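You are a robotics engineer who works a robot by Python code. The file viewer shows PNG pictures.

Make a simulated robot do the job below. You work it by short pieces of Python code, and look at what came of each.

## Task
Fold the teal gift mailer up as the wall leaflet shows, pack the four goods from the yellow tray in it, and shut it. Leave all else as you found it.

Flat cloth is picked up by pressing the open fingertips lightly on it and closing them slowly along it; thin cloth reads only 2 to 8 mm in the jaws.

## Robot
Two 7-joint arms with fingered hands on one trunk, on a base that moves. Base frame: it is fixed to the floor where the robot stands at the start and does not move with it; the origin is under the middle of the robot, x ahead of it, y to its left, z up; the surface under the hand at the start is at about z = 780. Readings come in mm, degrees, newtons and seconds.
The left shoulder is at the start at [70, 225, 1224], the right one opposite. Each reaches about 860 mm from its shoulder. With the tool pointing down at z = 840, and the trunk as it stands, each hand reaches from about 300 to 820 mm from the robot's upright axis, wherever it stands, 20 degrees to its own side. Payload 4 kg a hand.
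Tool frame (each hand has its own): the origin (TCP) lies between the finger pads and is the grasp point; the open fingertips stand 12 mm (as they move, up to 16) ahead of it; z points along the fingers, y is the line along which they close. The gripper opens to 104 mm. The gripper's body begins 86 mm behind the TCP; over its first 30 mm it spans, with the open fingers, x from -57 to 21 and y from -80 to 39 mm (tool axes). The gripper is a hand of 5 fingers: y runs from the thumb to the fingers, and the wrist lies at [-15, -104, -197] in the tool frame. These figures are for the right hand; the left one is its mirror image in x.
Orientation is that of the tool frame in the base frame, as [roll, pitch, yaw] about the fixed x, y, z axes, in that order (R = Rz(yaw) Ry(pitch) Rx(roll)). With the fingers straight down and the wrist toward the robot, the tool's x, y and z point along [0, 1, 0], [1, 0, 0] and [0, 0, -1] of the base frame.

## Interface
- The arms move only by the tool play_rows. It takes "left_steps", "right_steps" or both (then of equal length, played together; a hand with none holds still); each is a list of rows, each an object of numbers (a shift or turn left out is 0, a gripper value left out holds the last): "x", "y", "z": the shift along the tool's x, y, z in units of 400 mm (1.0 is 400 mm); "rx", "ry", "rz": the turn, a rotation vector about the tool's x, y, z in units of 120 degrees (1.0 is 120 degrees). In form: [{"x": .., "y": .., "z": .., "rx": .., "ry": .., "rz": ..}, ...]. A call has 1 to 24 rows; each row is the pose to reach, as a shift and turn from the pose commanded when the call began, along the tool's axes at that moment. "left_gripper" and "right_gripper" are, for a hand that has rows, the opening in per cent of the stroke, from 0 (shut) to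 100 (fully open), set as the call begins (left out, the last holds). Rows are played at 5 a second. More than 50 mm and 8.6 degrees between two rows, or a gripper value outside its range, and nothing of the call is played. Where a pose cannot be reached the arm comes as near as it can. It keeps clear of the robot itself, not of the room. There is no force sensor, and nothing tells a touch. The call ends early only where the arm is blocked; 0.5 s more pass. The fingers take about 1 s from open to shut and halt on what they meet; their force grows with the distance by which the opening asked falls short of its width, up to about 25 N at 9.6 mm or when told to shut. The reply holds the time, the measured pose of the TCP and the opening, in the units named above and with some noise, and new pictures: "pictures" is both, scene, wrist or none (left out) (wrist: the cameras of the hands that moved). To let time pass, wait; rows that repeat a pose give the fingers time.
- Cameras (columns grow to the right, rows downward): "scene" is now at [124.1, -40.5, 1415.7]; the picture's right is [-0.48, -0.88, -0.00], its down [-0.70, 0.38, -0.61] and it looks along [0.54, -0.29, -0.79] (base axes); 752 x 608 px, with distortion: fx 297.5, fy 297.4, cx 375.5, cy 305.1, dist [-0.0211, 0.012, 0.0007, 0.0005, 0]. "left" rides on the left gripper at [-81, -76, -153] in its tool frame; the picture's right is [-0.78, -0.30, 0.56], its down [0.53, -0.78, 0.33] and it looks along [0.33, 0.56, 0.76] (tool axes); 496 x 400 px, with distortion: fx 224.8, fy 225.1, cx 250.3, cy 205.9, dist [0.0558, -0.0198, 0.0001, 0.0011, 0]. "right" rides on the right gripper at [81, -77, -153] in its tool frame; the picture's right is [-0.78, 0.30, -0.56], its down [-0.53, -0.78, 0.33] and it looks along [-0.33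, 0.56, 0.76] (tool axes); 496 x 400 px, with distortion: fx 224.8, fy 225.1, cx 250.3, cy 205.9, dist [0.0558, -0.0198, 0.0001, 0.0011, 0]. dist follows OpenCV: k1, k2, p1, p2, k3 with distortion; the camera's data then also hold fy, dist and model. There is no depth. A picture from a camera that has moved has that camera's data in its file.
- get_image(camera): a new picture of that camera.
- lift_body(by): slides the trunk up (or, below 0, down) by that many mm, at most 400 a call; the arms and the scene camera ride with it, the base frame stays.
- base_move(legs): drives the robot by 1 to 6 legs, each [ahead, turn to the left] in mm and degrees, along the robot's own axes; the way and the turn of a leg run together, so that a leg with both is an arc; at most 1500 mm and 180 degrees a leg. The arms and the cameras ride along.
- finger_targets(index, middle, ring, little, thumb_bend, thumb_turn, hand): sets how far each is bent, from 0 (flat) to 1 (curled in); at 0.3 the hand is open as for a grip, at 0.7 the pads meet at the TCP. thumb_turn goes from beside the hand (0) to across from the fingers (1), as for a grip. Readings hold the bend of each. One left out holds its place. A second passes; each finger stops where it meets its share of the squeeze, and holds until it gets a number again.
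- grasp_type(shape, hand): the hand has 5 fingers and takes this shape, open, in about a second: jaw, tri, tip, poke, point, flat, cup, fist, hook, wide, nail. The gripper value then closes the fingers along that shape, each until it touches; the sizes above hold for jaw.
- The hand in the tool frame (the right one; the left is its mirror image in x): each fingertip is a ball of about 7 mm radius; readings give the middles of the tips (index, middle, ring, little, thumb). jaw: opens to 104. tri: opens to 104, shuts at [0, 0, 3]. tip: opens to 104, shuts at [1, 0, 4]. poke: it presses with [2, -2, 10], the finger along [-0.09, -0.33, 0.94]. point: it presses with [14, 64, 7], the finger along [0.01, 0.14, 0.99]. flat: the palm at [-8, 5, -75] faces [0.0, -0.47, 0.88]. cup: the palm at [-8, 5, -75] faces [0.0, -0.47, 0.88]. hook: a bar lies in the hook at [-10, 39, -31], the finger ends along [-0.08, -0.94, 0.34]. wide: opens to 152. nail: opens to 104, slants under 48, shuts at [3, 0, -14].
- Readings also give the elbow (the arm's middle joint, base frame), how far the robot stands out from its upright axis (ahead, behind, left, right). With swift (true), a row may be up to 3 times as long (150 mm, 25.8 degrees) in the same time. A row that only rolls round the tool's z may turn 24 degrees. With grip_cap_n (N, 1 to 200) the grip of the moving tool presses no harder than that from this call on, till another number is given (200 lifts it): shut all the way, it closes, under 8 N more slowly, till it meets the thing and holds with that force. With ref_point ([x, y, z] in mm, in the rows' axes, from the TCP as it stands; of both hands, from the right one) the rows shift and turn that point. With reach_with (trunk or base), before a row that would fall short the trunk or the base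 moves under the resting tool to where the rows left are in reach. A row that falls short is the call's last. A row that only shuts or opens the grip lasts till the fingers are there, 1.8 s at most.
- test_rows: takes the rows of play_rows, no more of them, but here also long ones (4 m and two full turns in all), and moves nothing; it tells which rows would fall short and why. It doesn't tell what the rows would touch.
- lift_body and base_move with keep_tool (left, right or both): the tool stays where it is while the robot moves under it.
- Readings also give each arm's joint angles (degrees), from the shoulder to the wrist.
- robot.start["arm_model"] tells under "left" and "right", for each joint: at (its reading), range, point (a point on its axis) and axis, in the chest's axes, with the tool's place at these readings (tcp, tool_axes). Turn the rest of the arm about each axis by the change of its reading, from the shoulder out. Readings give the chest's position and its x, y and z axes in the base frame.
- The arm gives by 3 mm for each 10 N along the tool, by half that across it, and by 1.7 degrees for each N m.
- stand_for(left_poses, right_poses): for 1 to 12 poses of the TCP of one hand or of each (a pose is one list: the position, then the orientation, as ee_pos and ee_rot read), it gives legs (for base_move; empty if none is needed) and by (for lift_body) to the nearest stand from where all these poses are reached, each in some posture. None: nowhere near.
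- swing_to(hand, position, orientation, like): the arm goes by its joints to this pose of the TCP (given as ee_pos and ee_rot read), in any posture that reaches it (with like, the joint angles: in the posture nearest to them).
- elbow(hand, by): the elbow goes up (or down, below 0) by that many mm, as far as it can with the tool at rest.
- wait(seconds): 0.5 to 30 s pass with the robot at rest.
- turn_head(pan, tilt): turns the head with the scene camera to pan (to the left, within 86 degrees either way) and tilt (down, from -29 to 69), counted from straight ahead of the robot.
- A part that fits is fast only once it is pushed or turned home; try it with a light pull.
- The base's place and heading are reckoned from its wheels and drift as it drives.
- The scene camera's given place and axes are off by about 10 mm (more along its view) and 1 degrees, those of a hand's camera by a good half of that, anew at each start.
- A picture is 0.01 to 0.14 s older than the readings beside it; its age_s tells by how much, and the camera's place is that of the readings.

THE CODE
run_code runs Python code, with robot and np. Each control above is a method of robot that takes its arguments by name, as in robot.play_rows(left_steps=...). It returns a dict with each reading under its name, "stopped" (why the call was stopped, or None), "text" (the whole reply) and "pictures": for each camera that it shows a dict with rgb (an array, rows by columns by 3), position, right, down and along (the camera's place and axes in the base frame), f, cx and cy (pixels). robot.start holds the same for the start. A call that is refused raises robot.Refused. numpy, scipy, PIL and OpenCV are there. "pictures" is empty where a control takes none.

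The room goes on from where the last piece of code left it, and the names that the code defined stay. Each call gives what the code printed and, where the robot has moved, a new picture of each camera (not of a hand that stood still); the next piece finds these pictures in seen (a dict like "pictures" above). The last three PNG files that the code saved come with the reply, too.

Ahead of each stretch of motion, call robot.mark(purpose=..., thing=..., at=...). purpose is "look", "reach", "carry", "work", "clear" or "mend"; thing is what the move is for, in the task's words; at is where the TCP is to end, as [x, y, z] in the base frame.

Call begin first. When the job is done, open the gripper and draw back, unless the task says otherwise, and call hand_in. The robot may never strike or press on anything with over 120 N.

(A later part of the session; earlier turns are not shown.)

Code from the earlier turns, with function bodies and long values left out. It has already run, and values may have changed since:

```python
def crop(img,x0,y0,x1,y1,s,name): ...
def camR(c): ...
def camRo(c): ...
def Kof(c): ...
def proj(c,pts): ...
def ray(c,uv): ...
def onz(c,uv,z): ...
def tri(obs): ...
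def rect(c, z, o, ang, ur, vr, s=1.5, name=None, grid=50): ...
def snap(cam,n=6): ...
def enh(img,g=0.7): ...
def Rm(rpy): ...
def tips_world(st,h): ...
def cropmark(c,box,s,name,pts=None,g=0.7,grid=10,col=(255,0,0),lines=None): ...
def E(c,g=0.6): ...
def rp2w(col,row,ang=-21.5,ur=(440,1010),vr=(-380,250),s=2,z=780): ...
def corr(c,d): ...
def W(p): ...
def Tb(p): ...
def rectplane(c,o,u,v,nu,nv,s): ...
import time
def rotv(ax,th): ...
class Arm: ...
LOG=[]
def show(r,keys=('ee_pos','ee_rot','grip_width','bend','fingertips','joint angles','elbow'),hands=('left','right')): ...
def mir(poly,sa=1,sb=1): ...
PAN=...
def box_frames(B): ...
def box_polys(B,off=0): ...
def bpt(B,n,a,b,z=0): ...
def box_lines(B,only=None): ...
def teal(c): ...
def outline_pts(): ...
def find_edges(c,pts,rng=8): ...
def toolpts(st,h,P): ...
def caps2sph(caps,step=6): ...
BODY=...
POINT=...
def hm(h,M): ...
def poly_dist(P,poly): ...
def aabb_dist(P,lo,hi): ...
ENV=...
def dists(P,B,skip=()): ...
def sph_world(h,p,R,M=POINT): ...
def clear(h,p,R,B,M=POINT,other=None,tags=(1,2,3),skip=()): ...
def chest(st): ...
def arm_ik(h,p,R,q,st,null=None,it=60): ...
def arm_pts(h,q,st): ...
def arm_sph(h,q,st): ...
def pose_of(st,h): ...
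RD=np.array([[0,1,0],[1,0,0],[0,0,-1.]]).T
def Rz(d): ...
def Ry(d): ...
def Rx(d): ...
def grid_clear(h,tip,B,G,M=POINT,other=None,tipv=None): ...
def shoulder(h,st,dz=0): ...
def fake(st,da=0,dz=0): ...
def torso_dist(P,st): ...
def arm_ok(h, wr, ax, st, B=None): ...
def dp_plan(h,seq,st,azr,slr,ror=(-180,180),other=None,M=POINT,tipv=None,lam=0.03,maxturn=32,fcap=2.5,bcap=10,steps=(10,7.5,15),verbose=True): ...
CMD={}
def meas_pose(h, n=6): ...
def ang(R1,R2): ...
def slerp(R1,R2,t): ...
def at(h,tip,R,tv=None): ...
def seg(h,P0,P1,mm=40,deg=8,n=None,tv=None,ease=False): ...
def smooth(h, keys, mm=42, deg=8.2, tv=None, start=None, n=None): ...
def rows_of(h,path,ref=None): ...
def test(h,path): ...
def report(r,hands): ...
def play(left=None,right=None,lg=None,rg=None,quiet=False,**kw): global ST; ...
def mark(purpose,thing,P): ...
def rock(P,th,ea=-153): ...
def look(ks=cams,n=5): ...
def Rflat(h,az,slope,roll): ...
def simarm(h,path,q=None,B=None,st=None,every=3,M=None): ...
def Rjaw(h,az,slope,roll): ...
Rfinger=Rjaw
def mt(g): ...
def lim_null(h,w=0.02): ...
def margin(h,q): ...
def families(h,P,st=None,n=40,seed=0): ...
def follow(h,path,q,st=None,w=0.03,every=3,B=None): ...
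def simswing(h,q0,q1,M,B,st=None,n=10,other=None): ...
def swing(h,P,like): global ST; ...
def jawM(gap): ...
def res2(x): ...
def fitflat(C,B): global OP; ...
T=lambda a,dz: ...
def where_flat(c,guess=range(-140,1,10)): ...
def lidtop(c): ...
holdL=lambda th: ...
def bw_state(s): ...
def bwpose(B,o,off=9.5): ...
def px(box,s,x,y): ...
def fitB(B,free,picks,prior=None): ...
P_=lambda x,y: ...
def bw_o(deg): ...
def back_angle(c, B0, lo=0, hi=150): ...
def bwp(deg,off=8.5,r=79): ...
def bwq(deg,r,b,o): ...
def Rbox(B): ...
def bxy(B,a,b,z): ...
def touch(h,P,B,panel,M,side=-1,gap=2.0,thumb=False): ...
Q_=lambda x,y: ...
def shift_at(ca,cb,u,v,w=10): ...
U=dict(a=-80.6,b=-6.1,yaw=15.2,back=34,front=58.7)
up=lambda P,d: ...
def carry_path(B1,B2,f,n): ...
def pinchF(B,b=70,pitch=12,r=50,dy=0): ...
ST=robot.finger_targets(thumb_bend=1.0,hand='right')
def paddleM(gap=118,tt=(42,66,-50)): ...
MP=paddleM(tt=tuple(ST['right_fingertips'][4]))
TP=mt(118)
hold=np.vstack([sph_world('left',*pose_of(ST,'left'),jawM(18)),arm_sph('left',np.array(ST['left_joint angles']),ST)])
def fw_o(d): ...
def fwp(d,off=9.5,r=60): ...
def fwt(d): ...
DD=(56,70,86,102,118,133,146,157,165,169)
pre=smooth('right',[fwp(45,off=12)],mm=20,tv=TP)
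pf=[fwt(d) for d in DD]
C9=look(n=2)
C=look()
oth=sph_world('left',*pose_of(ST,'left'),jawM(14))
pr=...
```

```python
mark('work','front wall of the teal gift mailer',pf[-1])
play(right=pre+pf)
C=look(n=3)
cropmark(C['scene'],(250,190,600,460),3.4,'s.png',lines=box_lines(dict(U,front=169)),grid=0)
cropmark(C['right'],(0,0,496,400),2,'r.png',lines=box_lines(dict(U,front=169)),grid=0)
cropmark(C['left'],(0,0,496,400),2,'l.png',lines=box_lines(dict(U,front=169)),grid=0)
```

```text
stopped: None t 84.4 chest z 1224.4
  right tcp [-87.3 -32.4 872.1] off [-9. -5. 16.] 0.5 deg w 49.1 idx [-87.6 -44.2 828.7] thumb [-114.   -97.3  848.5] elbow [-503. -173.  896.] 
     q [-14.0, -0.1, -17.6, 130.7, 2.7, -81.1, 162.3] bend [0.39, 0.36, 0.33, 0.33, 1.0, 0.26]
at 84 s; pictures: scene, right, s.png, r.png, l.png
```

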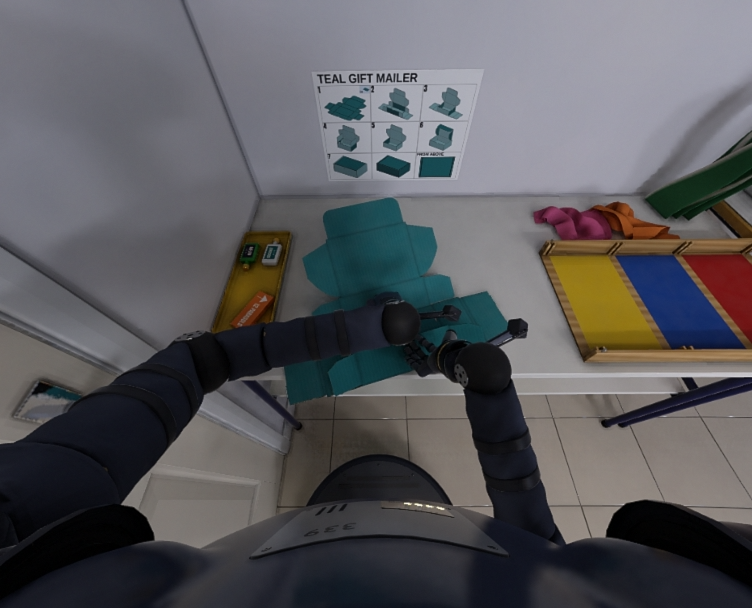

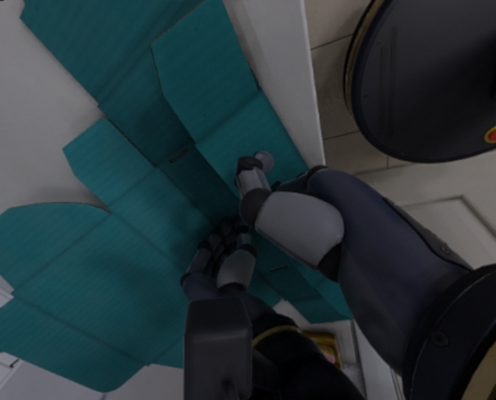

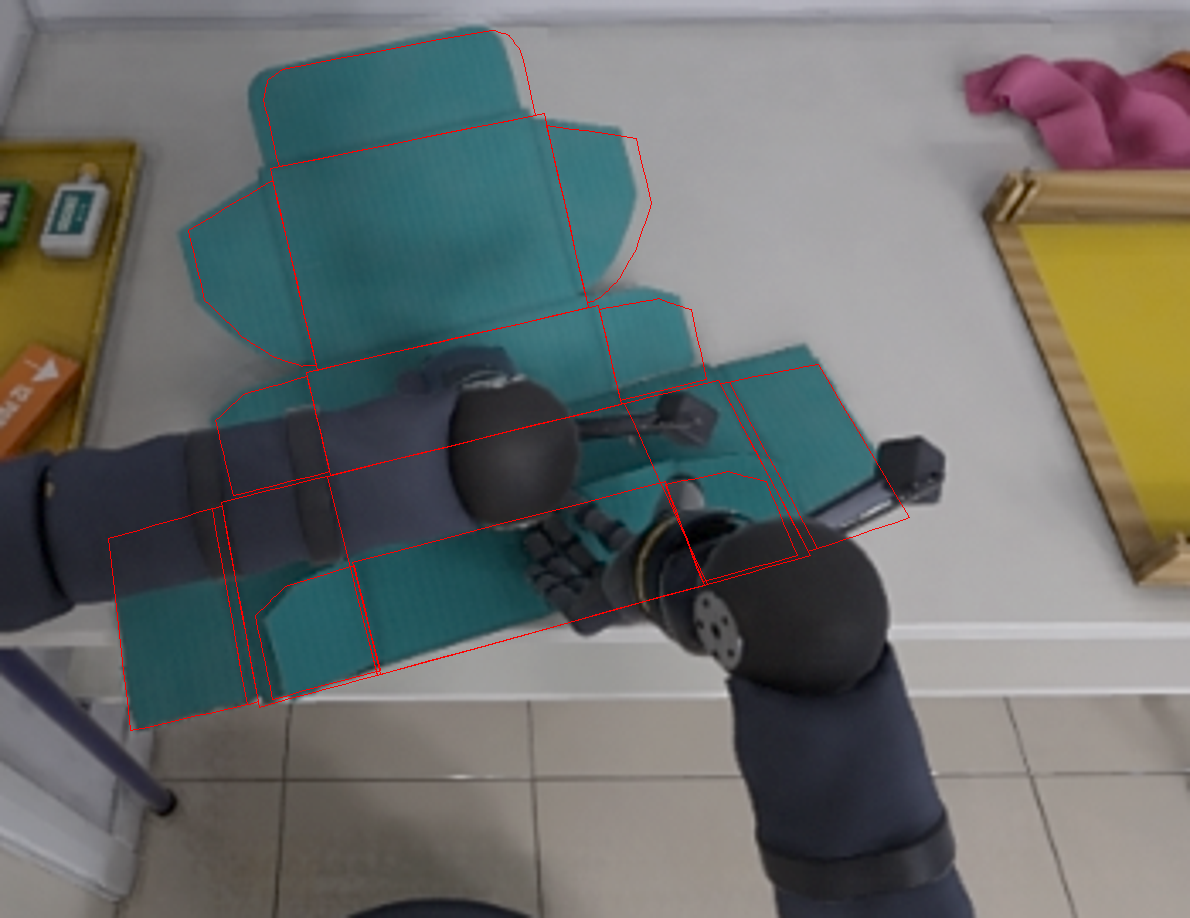

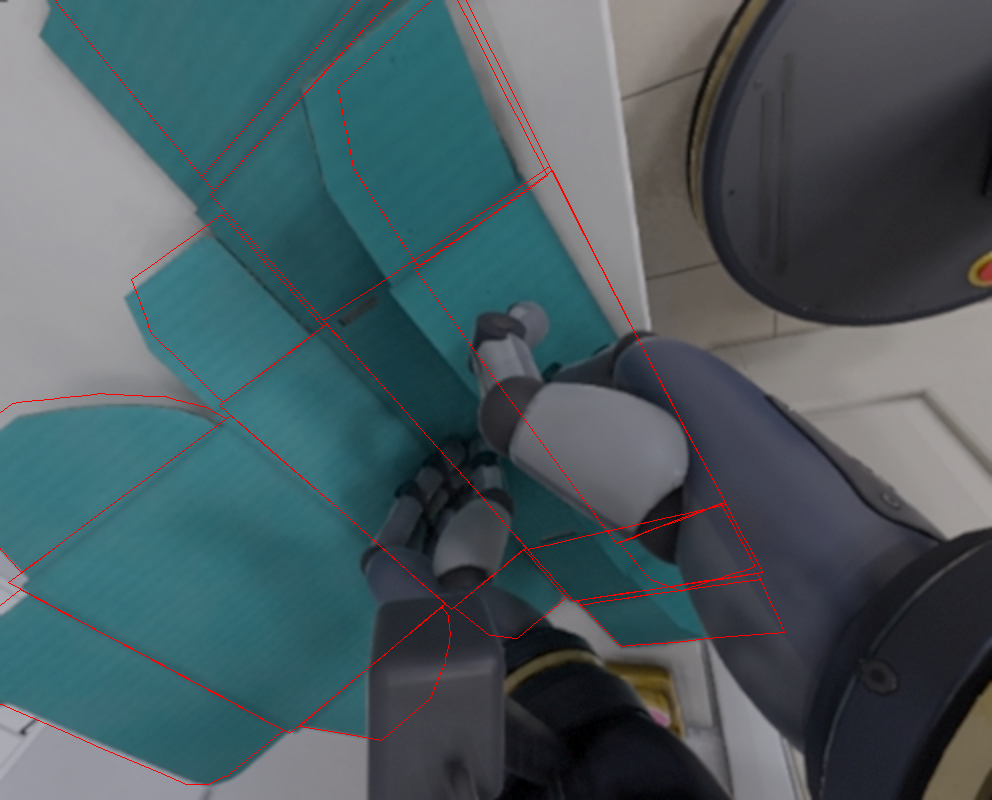

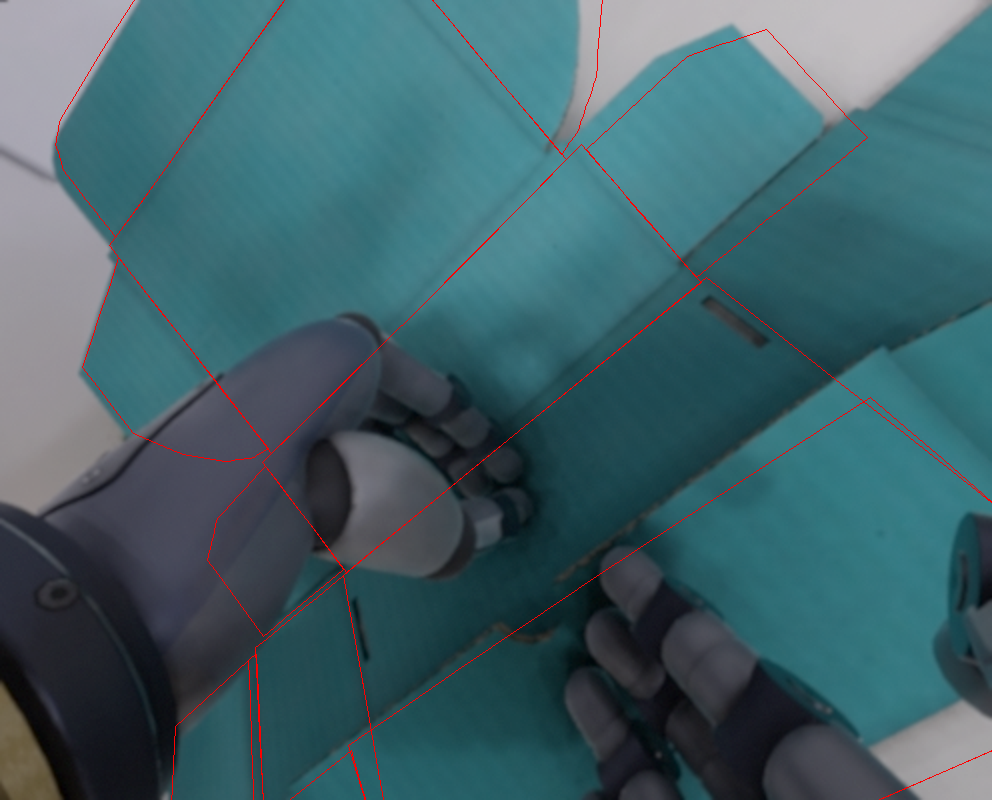

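```python
print(LOG[-1])
r=robot.get_image(camera='scene'); print({k:v for k,v in r.items() if k not in('pictures','text')}.keys())
for d,P in zip(DD,pf): print(d,P[0].round(1),round(ang(P[1],pose_of(ST,'right')[1]),1))
```

```text
time_s: 84.4
left_ee_pos: [521.5, -254.2, 794.4]
left_ee_rot: [179.4, 0.2, 75.4]
left_grip_width: 5.7
left_shape: wide
left_bend: [0.69, 0.69, 0.68, 0.68, 0.67, 1.0]
left_fingertips: [[-4.5, 8.0, 3.8], [11.2, 9.6, 4.0], [28.1, 10.0, 1.1], [42.0, 12.6, -11.7], [-1.9, -9.5, 2.9]]
left_joint angles: [45.8, 10.8, -82.1, 94.0, 9.5, -89.1, 87.6]
left_elbow: [478.4, 93.8, 994.3]
right_ee_pos: [456.6, -273.9, 872.1]
right_ee_rot: [-105.9, -4.1, -79.8]
right_grip_width: 49.1
right_shape: fingers
right_bend: [0.39, 0.36, 0.33, 0.33, 1.0, 0.26]
right_fingertips: [[6.6, 44.1, 5.7], [-10.9, 51.2, 4.0], [-27.3, 54.7, 1.4], [-41.8, 54.0, -18.2], [38.4, 41.2, -48.1]]
right_joint angles: [-14.0, -0.1, -17.6, 130.7, 2.7, -81.1, 162.3]
right_elbow: [18.8, -244.4, 896.5]
right joints allow a turn about the tool's z of: [40.0, -350.0]
trunk travel left (down, up): [-719.0, 221.0]
robot x, y, heading: [91.0, -39.3, -22.4]
stands out: [528.0, 270.0, 326.0, 308.0]
chest position: [86.0, -34.6, 1224.4]
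chest axes: [[0.9243, -0.3816, 0.006], [0.3816, 0.9243, 0.0003], [-0.0057, 0.002, 1.0]]
head pan, tilt: [0.0, 56.0]
dict_keys(['stopped', 'taken'])
56 [-195.7  -76.8  877.6] 29.8
70 [-184.5  -72.5  887.3] 28.4
86 [-169.2  -66.7  894.8] 26.8
102 [-152.1  -60.5  897.7] 25.3
118 [-132.8  -53.   895.8] 21.8
133 [-114.   -45.2  889. ] 16.6
146 [-98.9 -38.4 879.3] 11.3
157 [-87.6 -32.8 868.4] 6.1
165 [-81.1 -29.1 860.2] 2.3
169 [-78.3 -27.4 856.1] 0.5
at 84 s; pictures: none, as the robot has not moved
```

```python
L2=lambda x,y: np.array([x/2-0.5,y/2-0.5])
picks=[(C['left'],'base',(74.5,-113),L2(683,263)),(C['left'],'earBR',(77,-180),L2(826,121)),(C['left'],'earBR',(131,-180),L2(733,24)),
(C['left'],'front',(-149,-111),L2(884,347)),(C['right'],'front',(-149,-111),L2(389,286)),(C['right'],'earFR',(-131,-180),L2(302,90)),
(C['right'],'inR',(67.5,-268.5),L2(40,35)),
(C['scene'],'inR',(67.5,-268.5),P_(805,345)),(C['scene'],'inL',(-67.5,268.5),P_(131,730)),(C['scene'],'dustR',(265,-168),P_(620,128)),(C['scene'],'dustL',(265,168),P_(179,236))]
picks=[p for i,p in enumerate(picks) if i!=6]
U2=fitB(dict(U,front=150),['a','b','yaw','back','front'],picks)
cropmark(C['right'],(0,0,496,400),2,'r.png',lines=box_lines(U2),grid=0)
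cropmark(C['left'],(0,0,496,400),2,'l.png',lines=box_lines(U2),grid=0)
oth=sph_world('left',*pose_of(ST,'left'),jawM(14))
print(clear('right',*pose_of(ST,'right'),U2,MP,other=oth,tags=(0,1,2,3),skip=('front','earFR')))
S=sph_world('right',*pose_of(ST,'right'),MP); D=np.linalg.norm(S[:,None,:3]-oth[None,:,:3],axis=2)-S[:,None,3]-oth[None,:,3]; i,j=np.unravel_index(D.argmin(),D.shape); print(D.min(),S[i],oth[j])
```

```text
{'a': -72.3, 'b': -5.6, 'yaw': 17.2, 'back': 34.8, 'front': 145.6} res [1.5 4.1 1.  0.4 1.7 4.5 0.7 2.  0.9 1.8]
[(13.9, 'other', 2), (22.5, 'base', 1), (24.1, 'table', 1)]
13.947568849400348 [-154.65  -87.77  926.74   17.      2.  ] [-108.11  -84.8   955.81   24.      3.  ]
at 84 s; pictures: r.png, l.png
```

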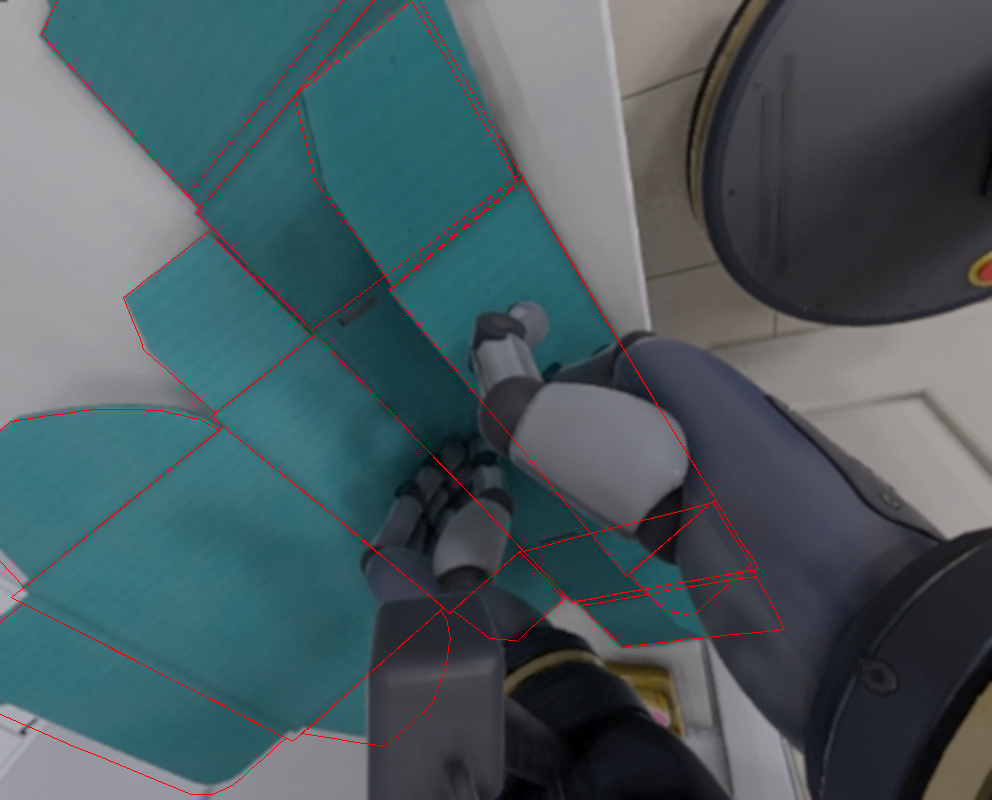

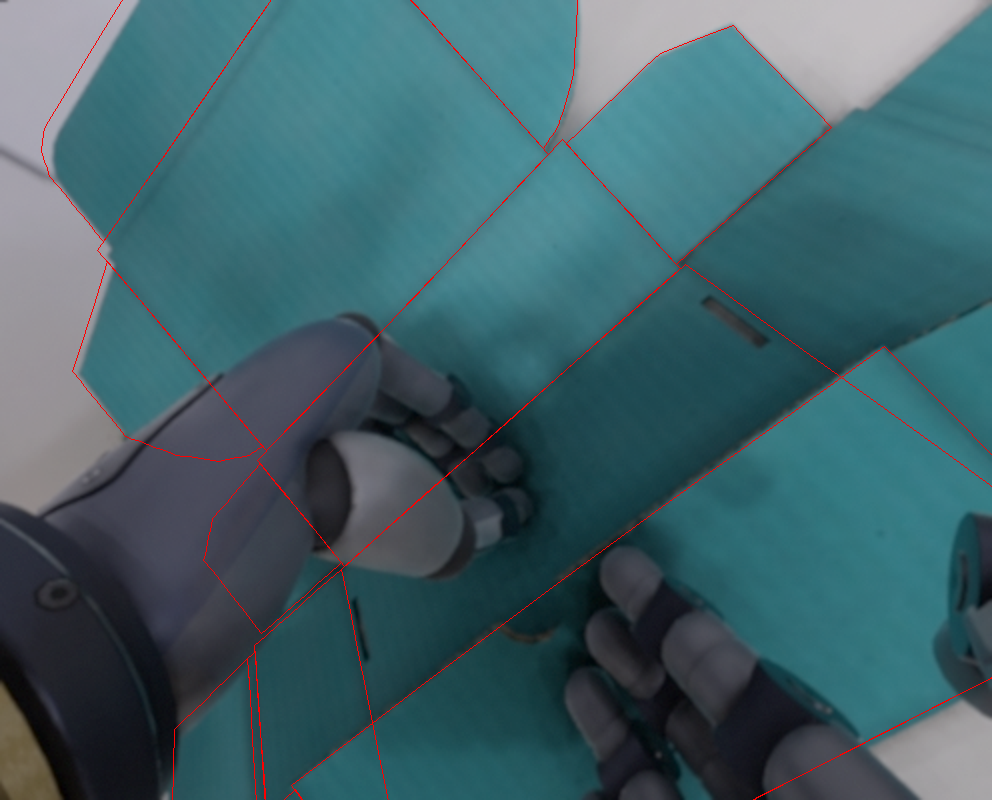

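```python
U=dict(U2,back=34.5)
ret=[pf[7],fwt(140),fwt(120),fwt(98),fwt(78),fwt(62)]
pr=CMD['right']
for P in ret: print(P[0].round(1),round(np.linalg.norm(P[0]-pr[0]),1),round(ang(P[1],pr[1]),1)); pr=P
mark('clear','front wall of the teal gift mailer',ret[-1])
play(right=ret)
C=look(n=4)
cropmark(C['scene'],(250,190,600,460),3.4,'s.png',lines=box_lines(dict(U,front=70)),grid=0)
cropmark(C['right'],(0,0,496,400),2,'r.png',lines=box_lines(dict(U,front=70)),grid=0)
cropmark(C['left'],(0,0,496,400),2,'l.png',lines=box_lines(dict(U,front=70)),grid=0)
```

```text
[-87.6 -32.8 868.4] 16.3 5.7
[-96.5 -42.1 883.9] 20.2 8.1
[-120.4  -53.   894.9] 28.4 6.9
[-146.3  -63.9  897.4] 28.2 4.6
[-166.8  -72.2  891.7] 22.8 2.3
[-180.8  -78.1  882.3] 17.9 1.8
stopped: None t 86.7 chest z 1222.6
  right tcp [-181.3  -78.   883.1] off [-0.5  0.1  0.8] 0.4 deg w 49.1 idx [-168.4  -71.4  826.7] thumb [-199.8 -126.7  829.8] elbow [-666. -259.  992.] 
     q [-47.5, 14.3, -8.5, 134.0, 37.5, -25.2, 147.3] bend [0.3, 0.3, 0.26, 0.3, 1.0, 0.2]
at 87 s; pictures: scene, right, s.png, r.png, l.png
```

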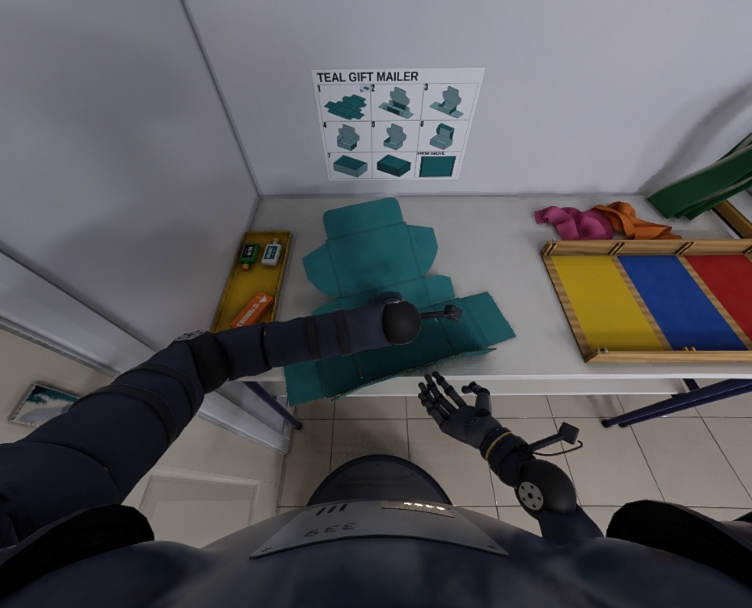

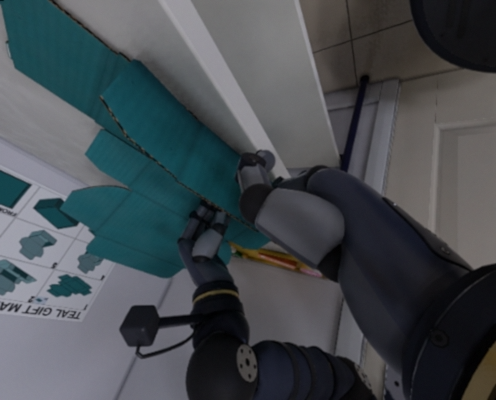

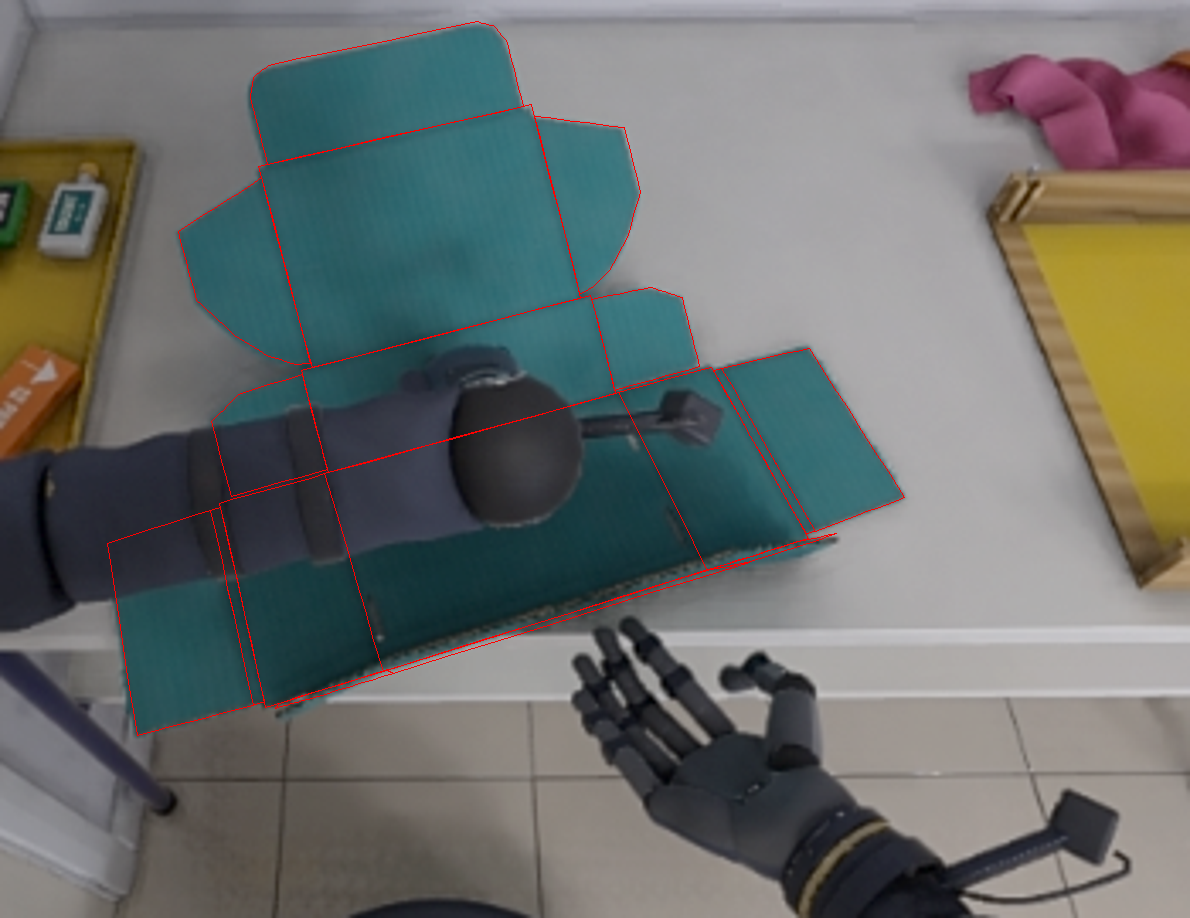

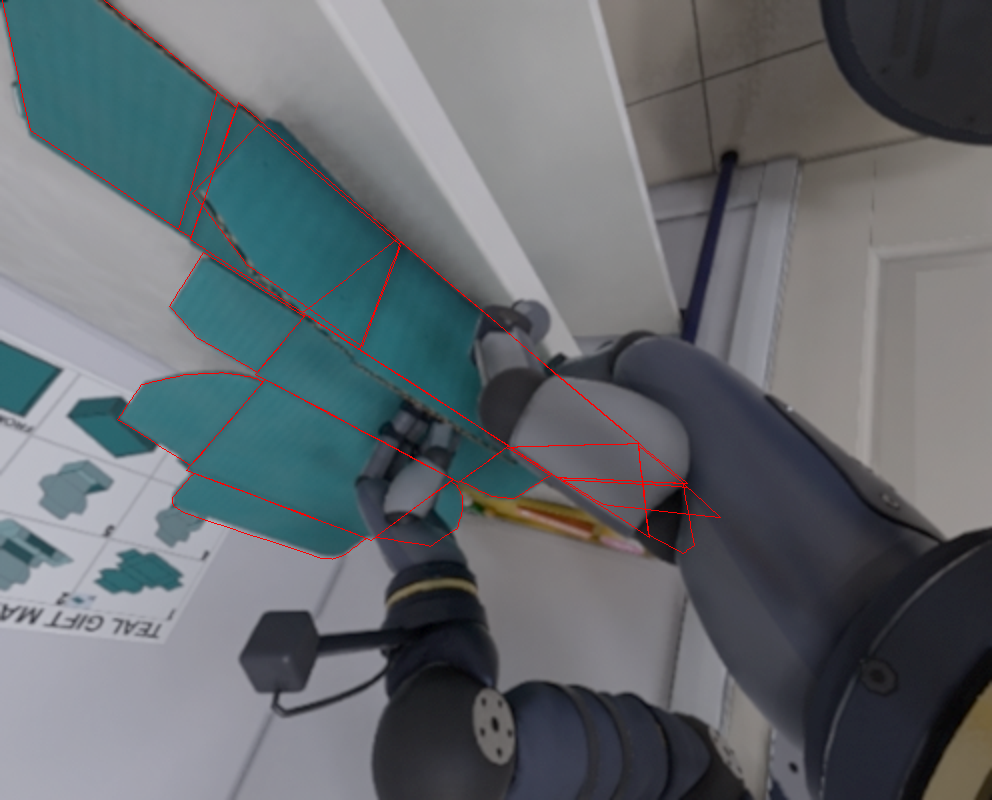

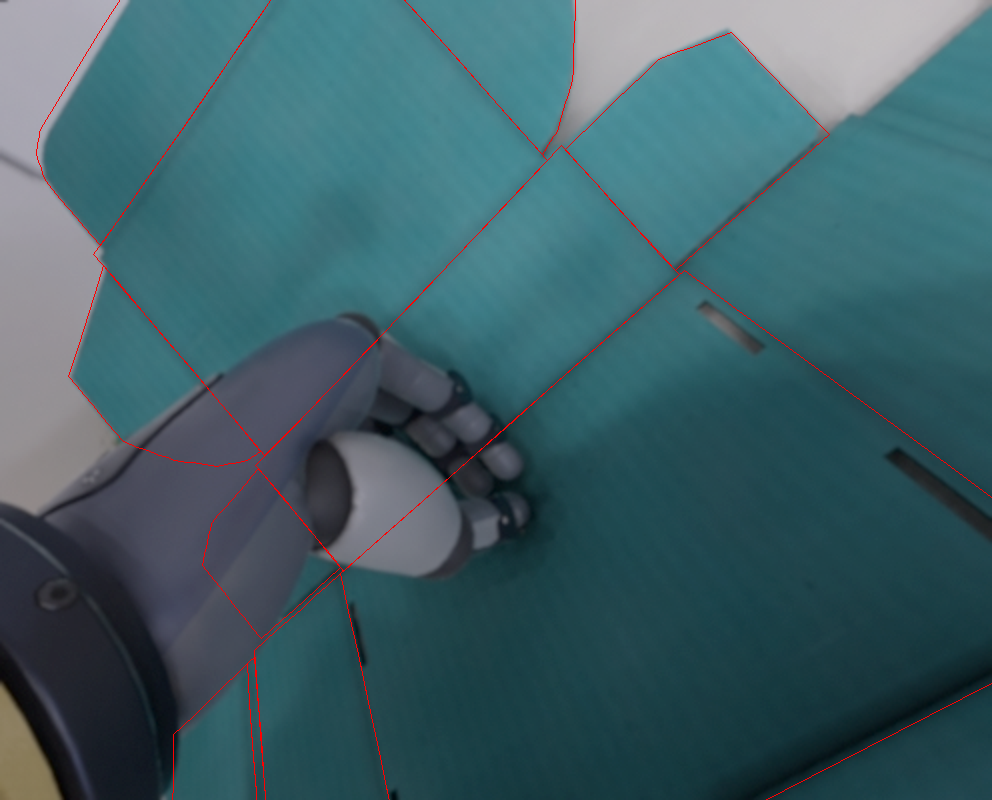

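```python
cropmark(C['right'],(70,30,250,230),5,'r.png',grid=10)
cropmark(C['scene'],(320,320,520,410),6,'s.png',grid=10)
```

```text
at 87 s; pictures: r.png, s.png
```

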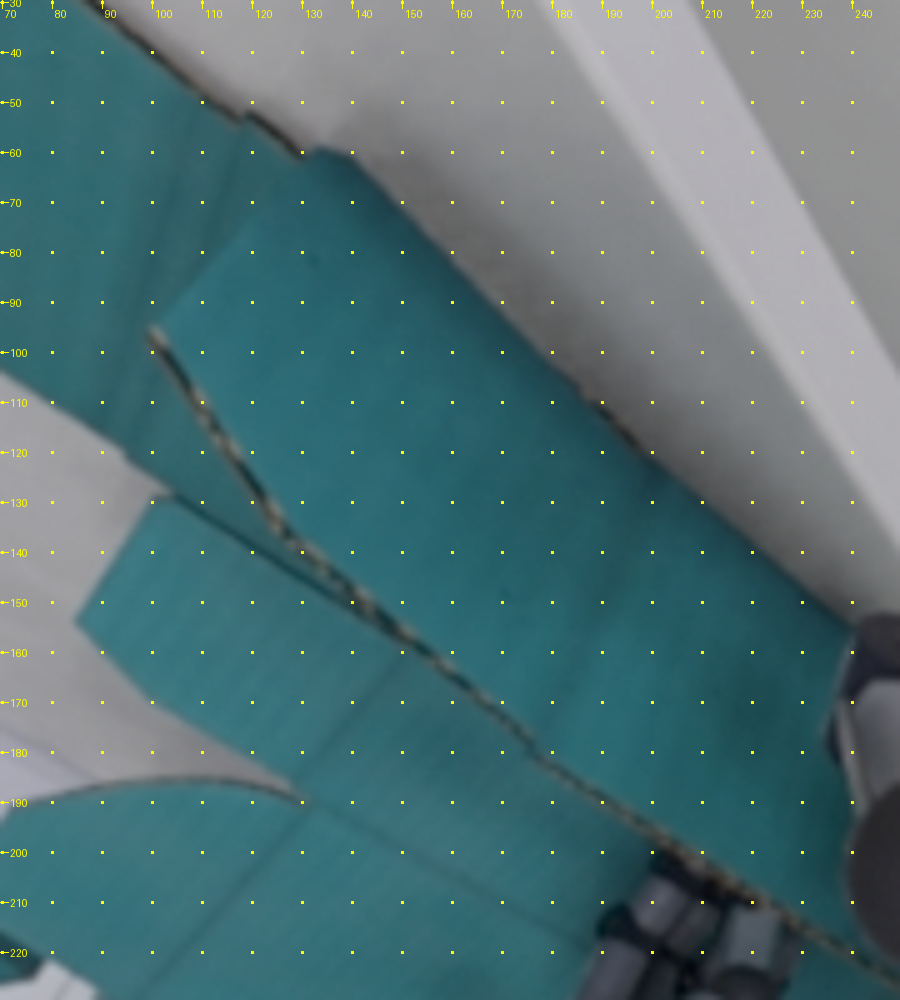

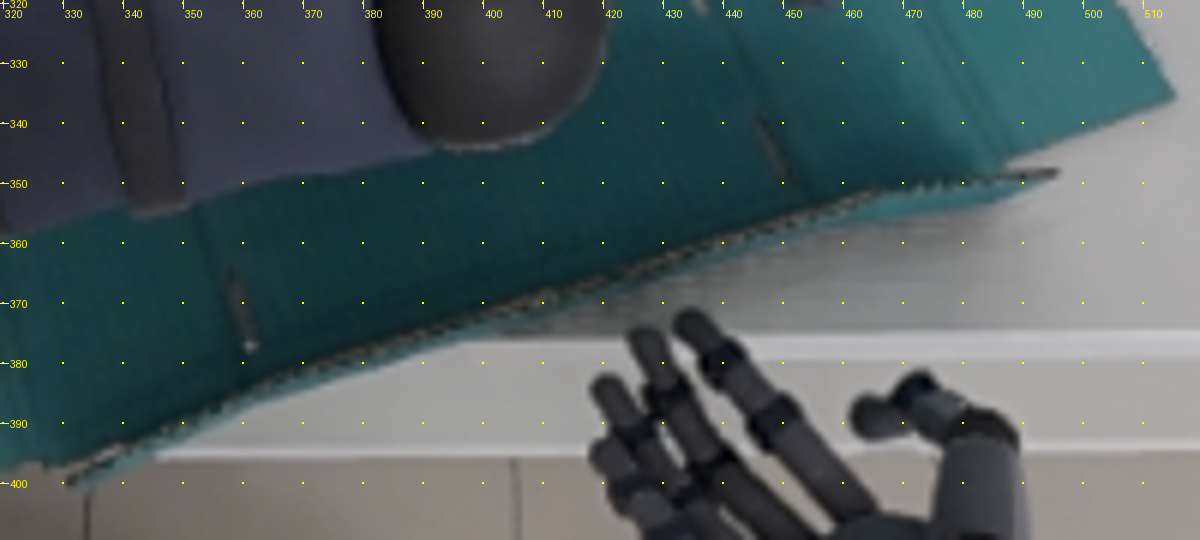

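```python
picks=[(C['right'],'earFR',(-131,-180),(100,96)),(C['right'],'earFR',(-144.5,-157),(126,136)),(C['right'],'front',(-149,-111),(177,180.5)),
(C['scene'],'earFR',(-131,-180),(495.5,348)),(C['scene'],'front',(-149,-111),(466,351.5)),(C['scene'],'earFL',(-131,180),(331,400)),
(C['left'],'base',(74.5,-113),L2(679,268)),(C['left'],'earBR',(77,-180),L2(826,131)),(C['left'],'earBR',(131,-180),L2(731,32)),
(C['scene'],'inR',(67.5,-268.5),P_(809,348)),(C['scene'],'inR',(-67.5,-268.5),P_(905,497)),(C['scene'],'inL',(-67.5,268.5),P_(136,734)),(C['scene'],'dustR',(265,-168),P_(624,128)),(C['scene'],'dustL',(265,168),P_(178,232))]
U=fitB(dict(U,front=75),['a','b','yaw','back','front','earFR','earFL'],picks)
cropmark(C['right'],(0,0,496,400),2,'r.png',lines=box_lines(U),grid=0)
```

```text
{'a': -70.4, 'b': -3.9, 'yaw': 16.7, 'back': 34.4, 'front': 75.6, 'earFR': -7.4, 'earFL': -10.9} res [1.  1.3 1.5 0.4 1.5 0.3 1.3 1.6 0.8 0.1 0.7 1.6 0.4 1.4]
at 87 s; pictures: r.png
```

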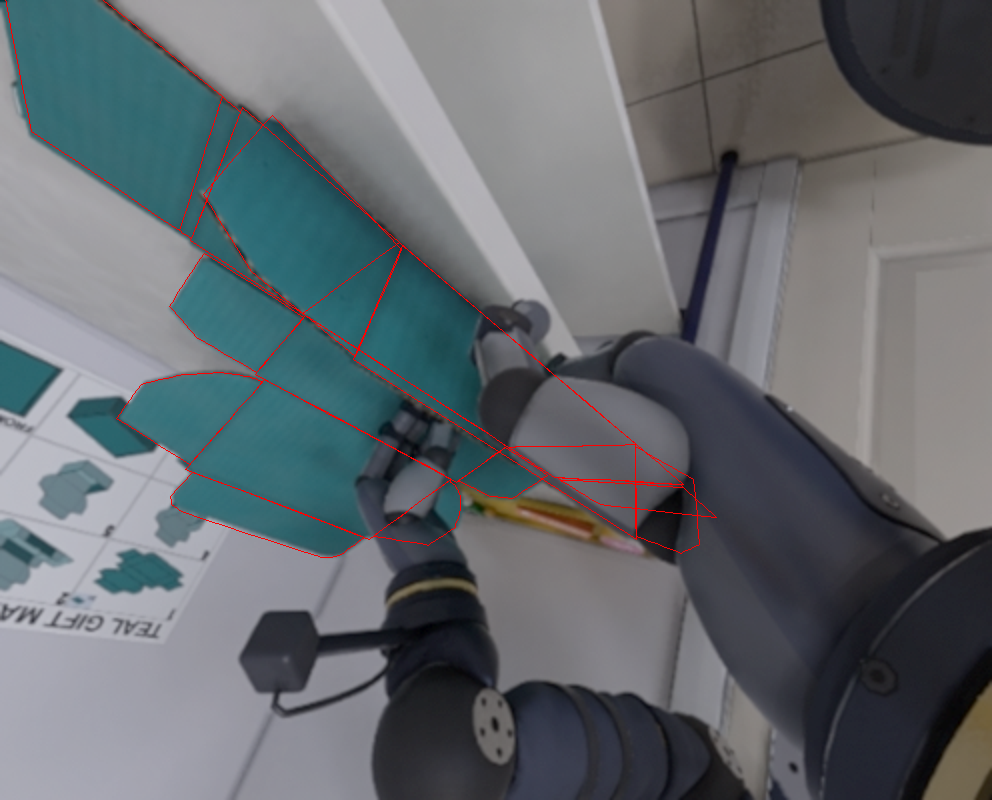

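```python
def RH2(B,b=-232,dy=12,z=12,a=0): return (bxy(B,a,b,z),Rz(B['yaw']+dy)@RD)
HR=RH2(U); othR=sph_world('right',*HR,jawM(118))
for d in (110,125,132,138): print(d,clear('right',*HR,dict(U,back=d),jawM(118),skip=('table','inR','rimR','outR')))
def fakeb(st,da=0,db=0,dz=0):
    s=dict(st); s['chest position']=W(Tb(st['chest position'])+np.array([da,db,dz])); return s
def bstate(d,r=80,b=88,off=9.0):
    B=dict(U,back=d); return B,bpt(B,'back',74.5+r,b,-off)
TH_=(35,52,70,90,108,124,138)
for M,tv,nm in ((POINT,None,'point'),(MP,TP,'paddle')):
  for db in (0,):
    print(nm,db); t0=time.time()
    par=dp_plan('left',[bstate(d) for d in TH_],fakeb(ST,0,db),(-130,0),(-7.5,75),(-180,180),other=othR,M=M,tipv=tv)
    print(time.time()-t0)
```

```text
110 [(21.9, 'earBR', 1), (49.8, 'dustR', 2), (61.0, 'earFR', 1)]
125 [(22.3, 'earBR', 1), (39.9, 'dustR', 3), (54.8, 'lid', 3)]
132 [(23.4, 'earBR', 1), (28.2, 'dustR', 3), (44.5, 'lid', 3)]
138 [(24.0, 'earBR', 1), (27.9, 'dustR', 3), (44.3, 'lid', 3)]
point 0
cost 146.3
   [-130.   15.  105.] finger 1.1 body -5.5 arm 11 sw 0 [ 43. 122. 818.]
   [-120.   30.   75.] finger 2.0 body -6.1 arm 4 sw -20 [ 30. 118. 837.]
   [-130.    37.5   60. ] finger 5.4 body 5.0 arm 6 sw 0 [ 10. 112. 851.]
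   [-130.   60.   45.] finger 5.9 body 11.0 arm 4 sw 10 [-16. 104. 859.]
   [-100.    67.5   15. ] finger 6.1 body 9.3 arm 14 sw 10 [-40.  97. 858.]
   [-100.    67.5   15. ] finger 8.6 body 10.8 arm 14 sw 10 [-60.  91. 850.]
   [-100.    67.5   15. ] finger 10.3 body 9.7 arm 15 sw 10 [-76.  86. 839.]
24.59440779685974
paddle 0
cost 109.4
   [-110.    -7.5  135. ] finger 3.4 body -10.3 arm 17 sw 0 [ 43. 122. 818.]
   [-130.    -7.5  135. ] finger 9.6 body 9.0 arm 2 sw 10 [ 30. 118. 837.]
   [-120.    0.  120.] finger 10.6 body 9.3 arm 17 sw 10 [ 10. 112. 851.]
   [-120.     7.5  120. ] finger 8.6 body 24.1 arm 18 sw 10 [-16. 104. 859.]
   [-120.   15.  120.] finger 5.5 body 31.2 arm 18 sw 10 [-40.  97. 858.]
   [-120.    22.5  120. ] finger 3.4 body 36.1 arm 19 sw 10 [-60.  91. 850.]
   [-120.   30.  120.] finger 2.3 body 41.7 arm 20 sw 10 [-76.  86. 839.]
25.492956399917603
at 87 s; pictures: none, as the robot has not moved
```

```python
for x in [(0,0,0),(0,30,0),(-90,0,0),(-90,0,90)]:
    R=Rfinger('left',*x); print(x,'z',R[:,2].round(2),'y',R[:,1].round(2),'x',R[:,0].round(2))
rr=lambda d: np.interp(d,[35,52,70,90,138],[135,112,90,78,68])
par=dp_plan('left',[bstate(d,rr(d),92) for d in TH_],ST,(-150,-20),(-7.5,82.5),(-30,181),other=othR)
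UB=dict(U,back=63)
def estate(B,ear,phi,s=52,r=36,off=9):
    Bx=dict(B,**{ear:phi}); sa=-1 if ear[3]=='F' else 1; sb=1 if ear[4]=='L' else -1
    return Bx,bpt(Bx,ear,sa*(74.5+r),sb*(110.5+s),-off)
PH=(0,25,50,75,100,120,138)
print('earBL'); parBL=dp_plan('left',[estate(UB,'earBL',p) for p in PH],ST,(-150,30),(15,90),(-90,181),other=othR)
print('earFL'); parFL=dp_plan('left',[estate(dict(UB,earBL=67),'earFL',p) for p in PH],ST,(-150,30),(15,90),(-90,181),other=othR)
```

```text
(0, 0, 0) z [1. 0. 0.] y [0. 0. 1.] x [0. 1. 0.]
(0, 30, 0) z [ 0.87  0.   -0.5 ] y [0.5  0.   0.87] x [0. 1. 0.]
(-90, 0, 0) z [ 0. -1.  0.] y [0. 0. 1.] x [1. 0. 0.]
(-90, 0, 90) z [ 0. -1.  0.] y [1. 0. 0.] x [ 0.  0. -1.]
cost 183.8
   [-100.    -7.5  120. ] finger -0.4 body -6.6 arm 12 sw -20 [ 85. 139. 849.]
   [-120.    -7.5  135. ] finger 7.1 body -8.0 arm 5 sw 0 [ 47. 127. 862.]
   [-140.    -7.5  150. ] finger 11.1 body 3.6 arm 0 sw 40 [ 12. 117. 861.]
   [-150.    -7.5  150. ] finger 12.7 body 22.4 arm 6 sw 110 [-17. 108. 857.]
   [-150.    -7.5  165. ] finger 12.3 body 35.2 arm 9 sw 110 [-39. 101. 852.]
   [-150.    0.  180.] finger 11.8 body 39.5 arm 13 sw 110 [-56.  96. 843.]
   [-150.    0.  180.] finger 10.2 body 40.9 arm 8 sw 110 [-68.  93. 831.]
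earBL
cost 6.1
   [-100.   15.  135.] finger 1.1 body 6.3 arm 18 sw 0 [-22. 180. 807.]
   [-90.  15. 120.] finger 5.1 body 10.2 arm 29 sw 10 [-42. 173. 817.]
   [-90.  15. 120.] finger 9.4 body 15.3 arm 30 sw 10 [-56. 158. 827.]
   [-90.  15. 120.] finger 12.0 body 23.5 arm 37 sw 10 [-62. 137. 833.]
   [-90.  15. 120.] finger 12.3 body 31.9 arm 37 sw 10 [-60. 114. 835.]
   [-90.  15. 120.] finger 11.0 body 34.2 arm 34 sw 10 [-52.  98. 834.]
   [-90.  15. 120.] finger 8.6 body 30.5 arm 32 sw 10 [-41.  86. 830.]
earFL
cost 0.0
   [-30.   52.5 -30. ] finger 3.4 body 22.6 arm 37 sw 20 [-205.  125.  812.]
   [-30.   52.5 -30. ] finger 6.2 body 26.9 arm 33 sw 20 [-184.  131.  817.]
   [-30.   52.5 -30. ] finger 7.9 body 26.7 arm 31 sw 20 [-162.  126.  822.]
   [-30.   52.5 -30. ] finger 8.2 body 30.2 arm 29 sw 10 [-144.  113.  826.]
   [-30.   52.5 -30. ] finger 7.0 body 31.4 arm 32 sw 10 [-133.   92.  827.]
   [-30.   52.5 -30. ] finger 5.1 body 23.7 arm 28 sw 10 [-131.   74.  826.]
   [-30.   52.5 -30. ] finger 2.8 body 12.4 arm 24 sw 10 [-134.   58.  824.]
at 87 s; pictures: none, as the robot has not moved
```

```python
rr=lambda d: np.interp(d,[35,52,70,90,138],[125,100,80,70,60])
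par=dp_plan('left',[bstate(d,rr(d),80,10) for d in TH_],ST,(-140,-40),(-30,45),(60,211),other=othR,M=MP,tipv=TP)
print('earBL'); parBL=dp_plan('left',[estate(UB,'earBL',p,s=50,r=48,off=10) for p in PH],ST,(-140,10),(-15,75),(-90,181),other=othR,M=MP,tipv=TP)
print('earFL'); parFL=dp_plan('left',[estate(dict(UB,earBL=67),'earFL',p,s=50,r=48,off=10) for p in PH],ST,(-110,40),(-15,75),(-120,181),other=othR,M=MP,tipv=TP)
```

```text
cost 5.5
   [-90. -30. 165.] finger 5.8 body 12.0 arm 7 sw -20 [ 82. 125. 843.]
   [-100.   -22.5  150. ] finger 5.3 body 14.0 arm 17 sw 0 [ 44. 114. 852.]
   [-110.    -7.5  135. ] finger 6.8 body 11.5 arm 21 sw 10 [ 13. 105. 851.]
   [-120.     7.5  120. ] finger 9.6 body 21.7 arm 19 sw 10 [-12.  97. 849.]
   [-120.   15.  120.] finger 6.5 body 24.1 arm 20 sw 10 [-33.  91. 845.]
   [-120.    22.5  120. ] finger 4.4 body 28.7 arm 21 sw 10 [-48.  86. 837.]
   [-120.   30.  120.] finger 3.3 body 35.0 arm 22 sw 10 [-58.  83. 827.]
earBL
cost 0.0
   [-80.  15. 120.] finger 4.0 body 26.7 arm 28 sw 10 [-16. 180. 817.]
   [-80.  15. 120.] finger 6.6 body 37.0 arm 26 sw 10 [-34. 174. 827.]
   [-80.  15. 120.] finger 8.3 body 47.6 arm 30 sw 10 [-49. 160. 836.]
   [-80.  15. 120.] finger 8.9 body 54.6 arm 36 sw 10 [-55. 140. 843.]
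   [-80.  15. 120.] finger 8.2 body 57.2 arm 29 sw 10 [-54. 118. 845.]
   [-80.  15. 120.] finger 6.6 body 54.5 arm 25 sw 10 [-46. 102. 844.]
   [-80.  15. 120.] finger 3.3 body 47.1 arm 24 sw 10 [-36.  90. 840.]
earFL
cost 2.5
   [-30.   22.5 -90. ] finger 3.5 body 39.5 arm 25 sw 20 [-209.  122.  823.]
   [-30.   22.5 -90. ] finger 4.0 body 33.6 arm 23 sw 10 [-188.  128.  829.]
   [-30.   22.5 -90. ] finger 4.0 body 21.5 arm 27 sw 10 [-167.  124.  834.]
   [-40.  30. -75.] finger 3.7 body 24.3 arm 25 sw 10 [-149.  111.  837.]
   [-50.   37.5 -60. ] finger 3.7 body 35.3 arm 22 sw 10 [-138.   92.  838.]
   [-70.  45. -45.] finger 3.4 body 37.1 arm 16 sw 20 [-135.   75.  838.]
   [-70.  45. -45.] finger 1.9 body 33.3 arm 20 sw 20 [-138.   59.  836.]
at 87 s; pictures: none, as the robot has not moved
```

```python
def bo(d): return (np.interp(d,[35,52,70,90,138],[-90,-99,-108,-114,-114]),np.interp(d,[35,52,70,90,108,138],[-30,-21,-8,5,14,28]),np.interp(d,[35,52,70,90,138],[165,150,136,125,122]))
def bwl(d,B=None,b=80):
    B=dict(U if B is None else B,back=d); return at('left',bpt(B,'back',74.5+rr(d),b,-10),Rjaw('left',*bo(d)),TP)
for d in (35,70,138):
    P=bwl(d); print(d,P[0].round())
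    for q in families('left',P)[:6]: print('   ',q.round(),arm_pts('left',q,ST)[1].round(),arm_pts('left',q,ST)[2].round())
print('RH2',HR[0].round())
for q in families('right',HR)[:6]: print('   ',q.round(),arm_pts('right',q,ST)[1].round())
```

```text
35 [ 77. 159. 892.]
    [  41.   29.  -53.   47.  -34.   69. -125.] [-245.  419. 1006.] [ 35. 378. 878.]
    [  32.   18.  -18.   47.  -69.   80. -115.] [-262.  369.  966.] [ 35. 378. 878.]
    [ 31.  12.  -2.  47.  95. -87.  66.] [-263.  338.  956.] [ 35. 378. 878.]
    [  68.   29. -127.   47. -145.  -69.   28.] [-176.  419. 1102.] [ 35. 378. 878.]
    [  69.   -8.  130.   47.  137.  108. -154.] [-143.  244. 1094.] [ 35. 378. 878.]
    [  62.  -12.  111.   47.  -22. -112.   33.] [-159.  225. 1066.] [ 35. 378. 878.]
70 [-15. 125. 900.]
    [  19.   27.  -22.   82.  -79.   68. -128.] [-333.  416.  947.] [-31. 345. 937.]
    [ 17.  21. -13.  82.  93. -75.  53.] [-339.  387.  932.] [-31. 345. 937.]
    [  33.   42.  -53.   82.  -52.   50. -137.] [-299.  482. 1015.] [-31. 345. 937.]
    [  82.   39. -135.   82. -146.  -43.  -12.] [-187.  471. 1174.] [-31. 345. 937.]
    [  85.  -19.  140.   82.  -60. -104.  -26.] [-132.  180. 1180.] [-31. 345. 937.]
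    [  82.   39. -135.   82.   33.   43.  168.] [-188.  472. 1173.] [-31. 345. 936.]
138 [-105.   87.  864.]
    [  52.   53.  -87.  112. -109.   26. -101.] [-277.  524. 1091.] [-131.  267.  995.]
    [ 48.  53. -83. 112.  71. -28.  78.] [-285.  523. 1081.] [-131.  267.  995.]
    [  18.   42.  -43.  112. -113.   51. -116.] [-354.  483.  985.] [-131.  267.  995.]
    [ 28.  48. -57. 112.  69. -42.  69.] [-327.  506. 1023.] [-131.  267.  995.]
    [  5.  24. -21. 112.  59. -71.  53.] [-401.  401.  922.] [-131.  267.  995.]
    [  93.   39. -141.  112.  127.    8.   46.] [-184.  472. 1222.] [-131.  267.  995.]
RH2 [  -4. -226.  790.]
    [ 41.  62. -70. 100.  53. -35.  18.] [-324. -459. 1097.]
    [ 14.  47. -28. 100.  50. -53.  -3.] [-372. -414. 1003.]
    [  6.  17.   4. 100.  36. -75. -29.] [-389. -278.  913.]
    [  63.   63.  -99.  100. -130.   26. -149.] [-294. -461. 1144.]
    [ 17. -13.  33. 100.  13. -89. -60.] [-336. -117.  917.]
    [ 91. -19. 138. 100. 137.  65.  44.] [-129.  -82. 1215.]
at 87 s; pictures: none, as the robot has not moved
```

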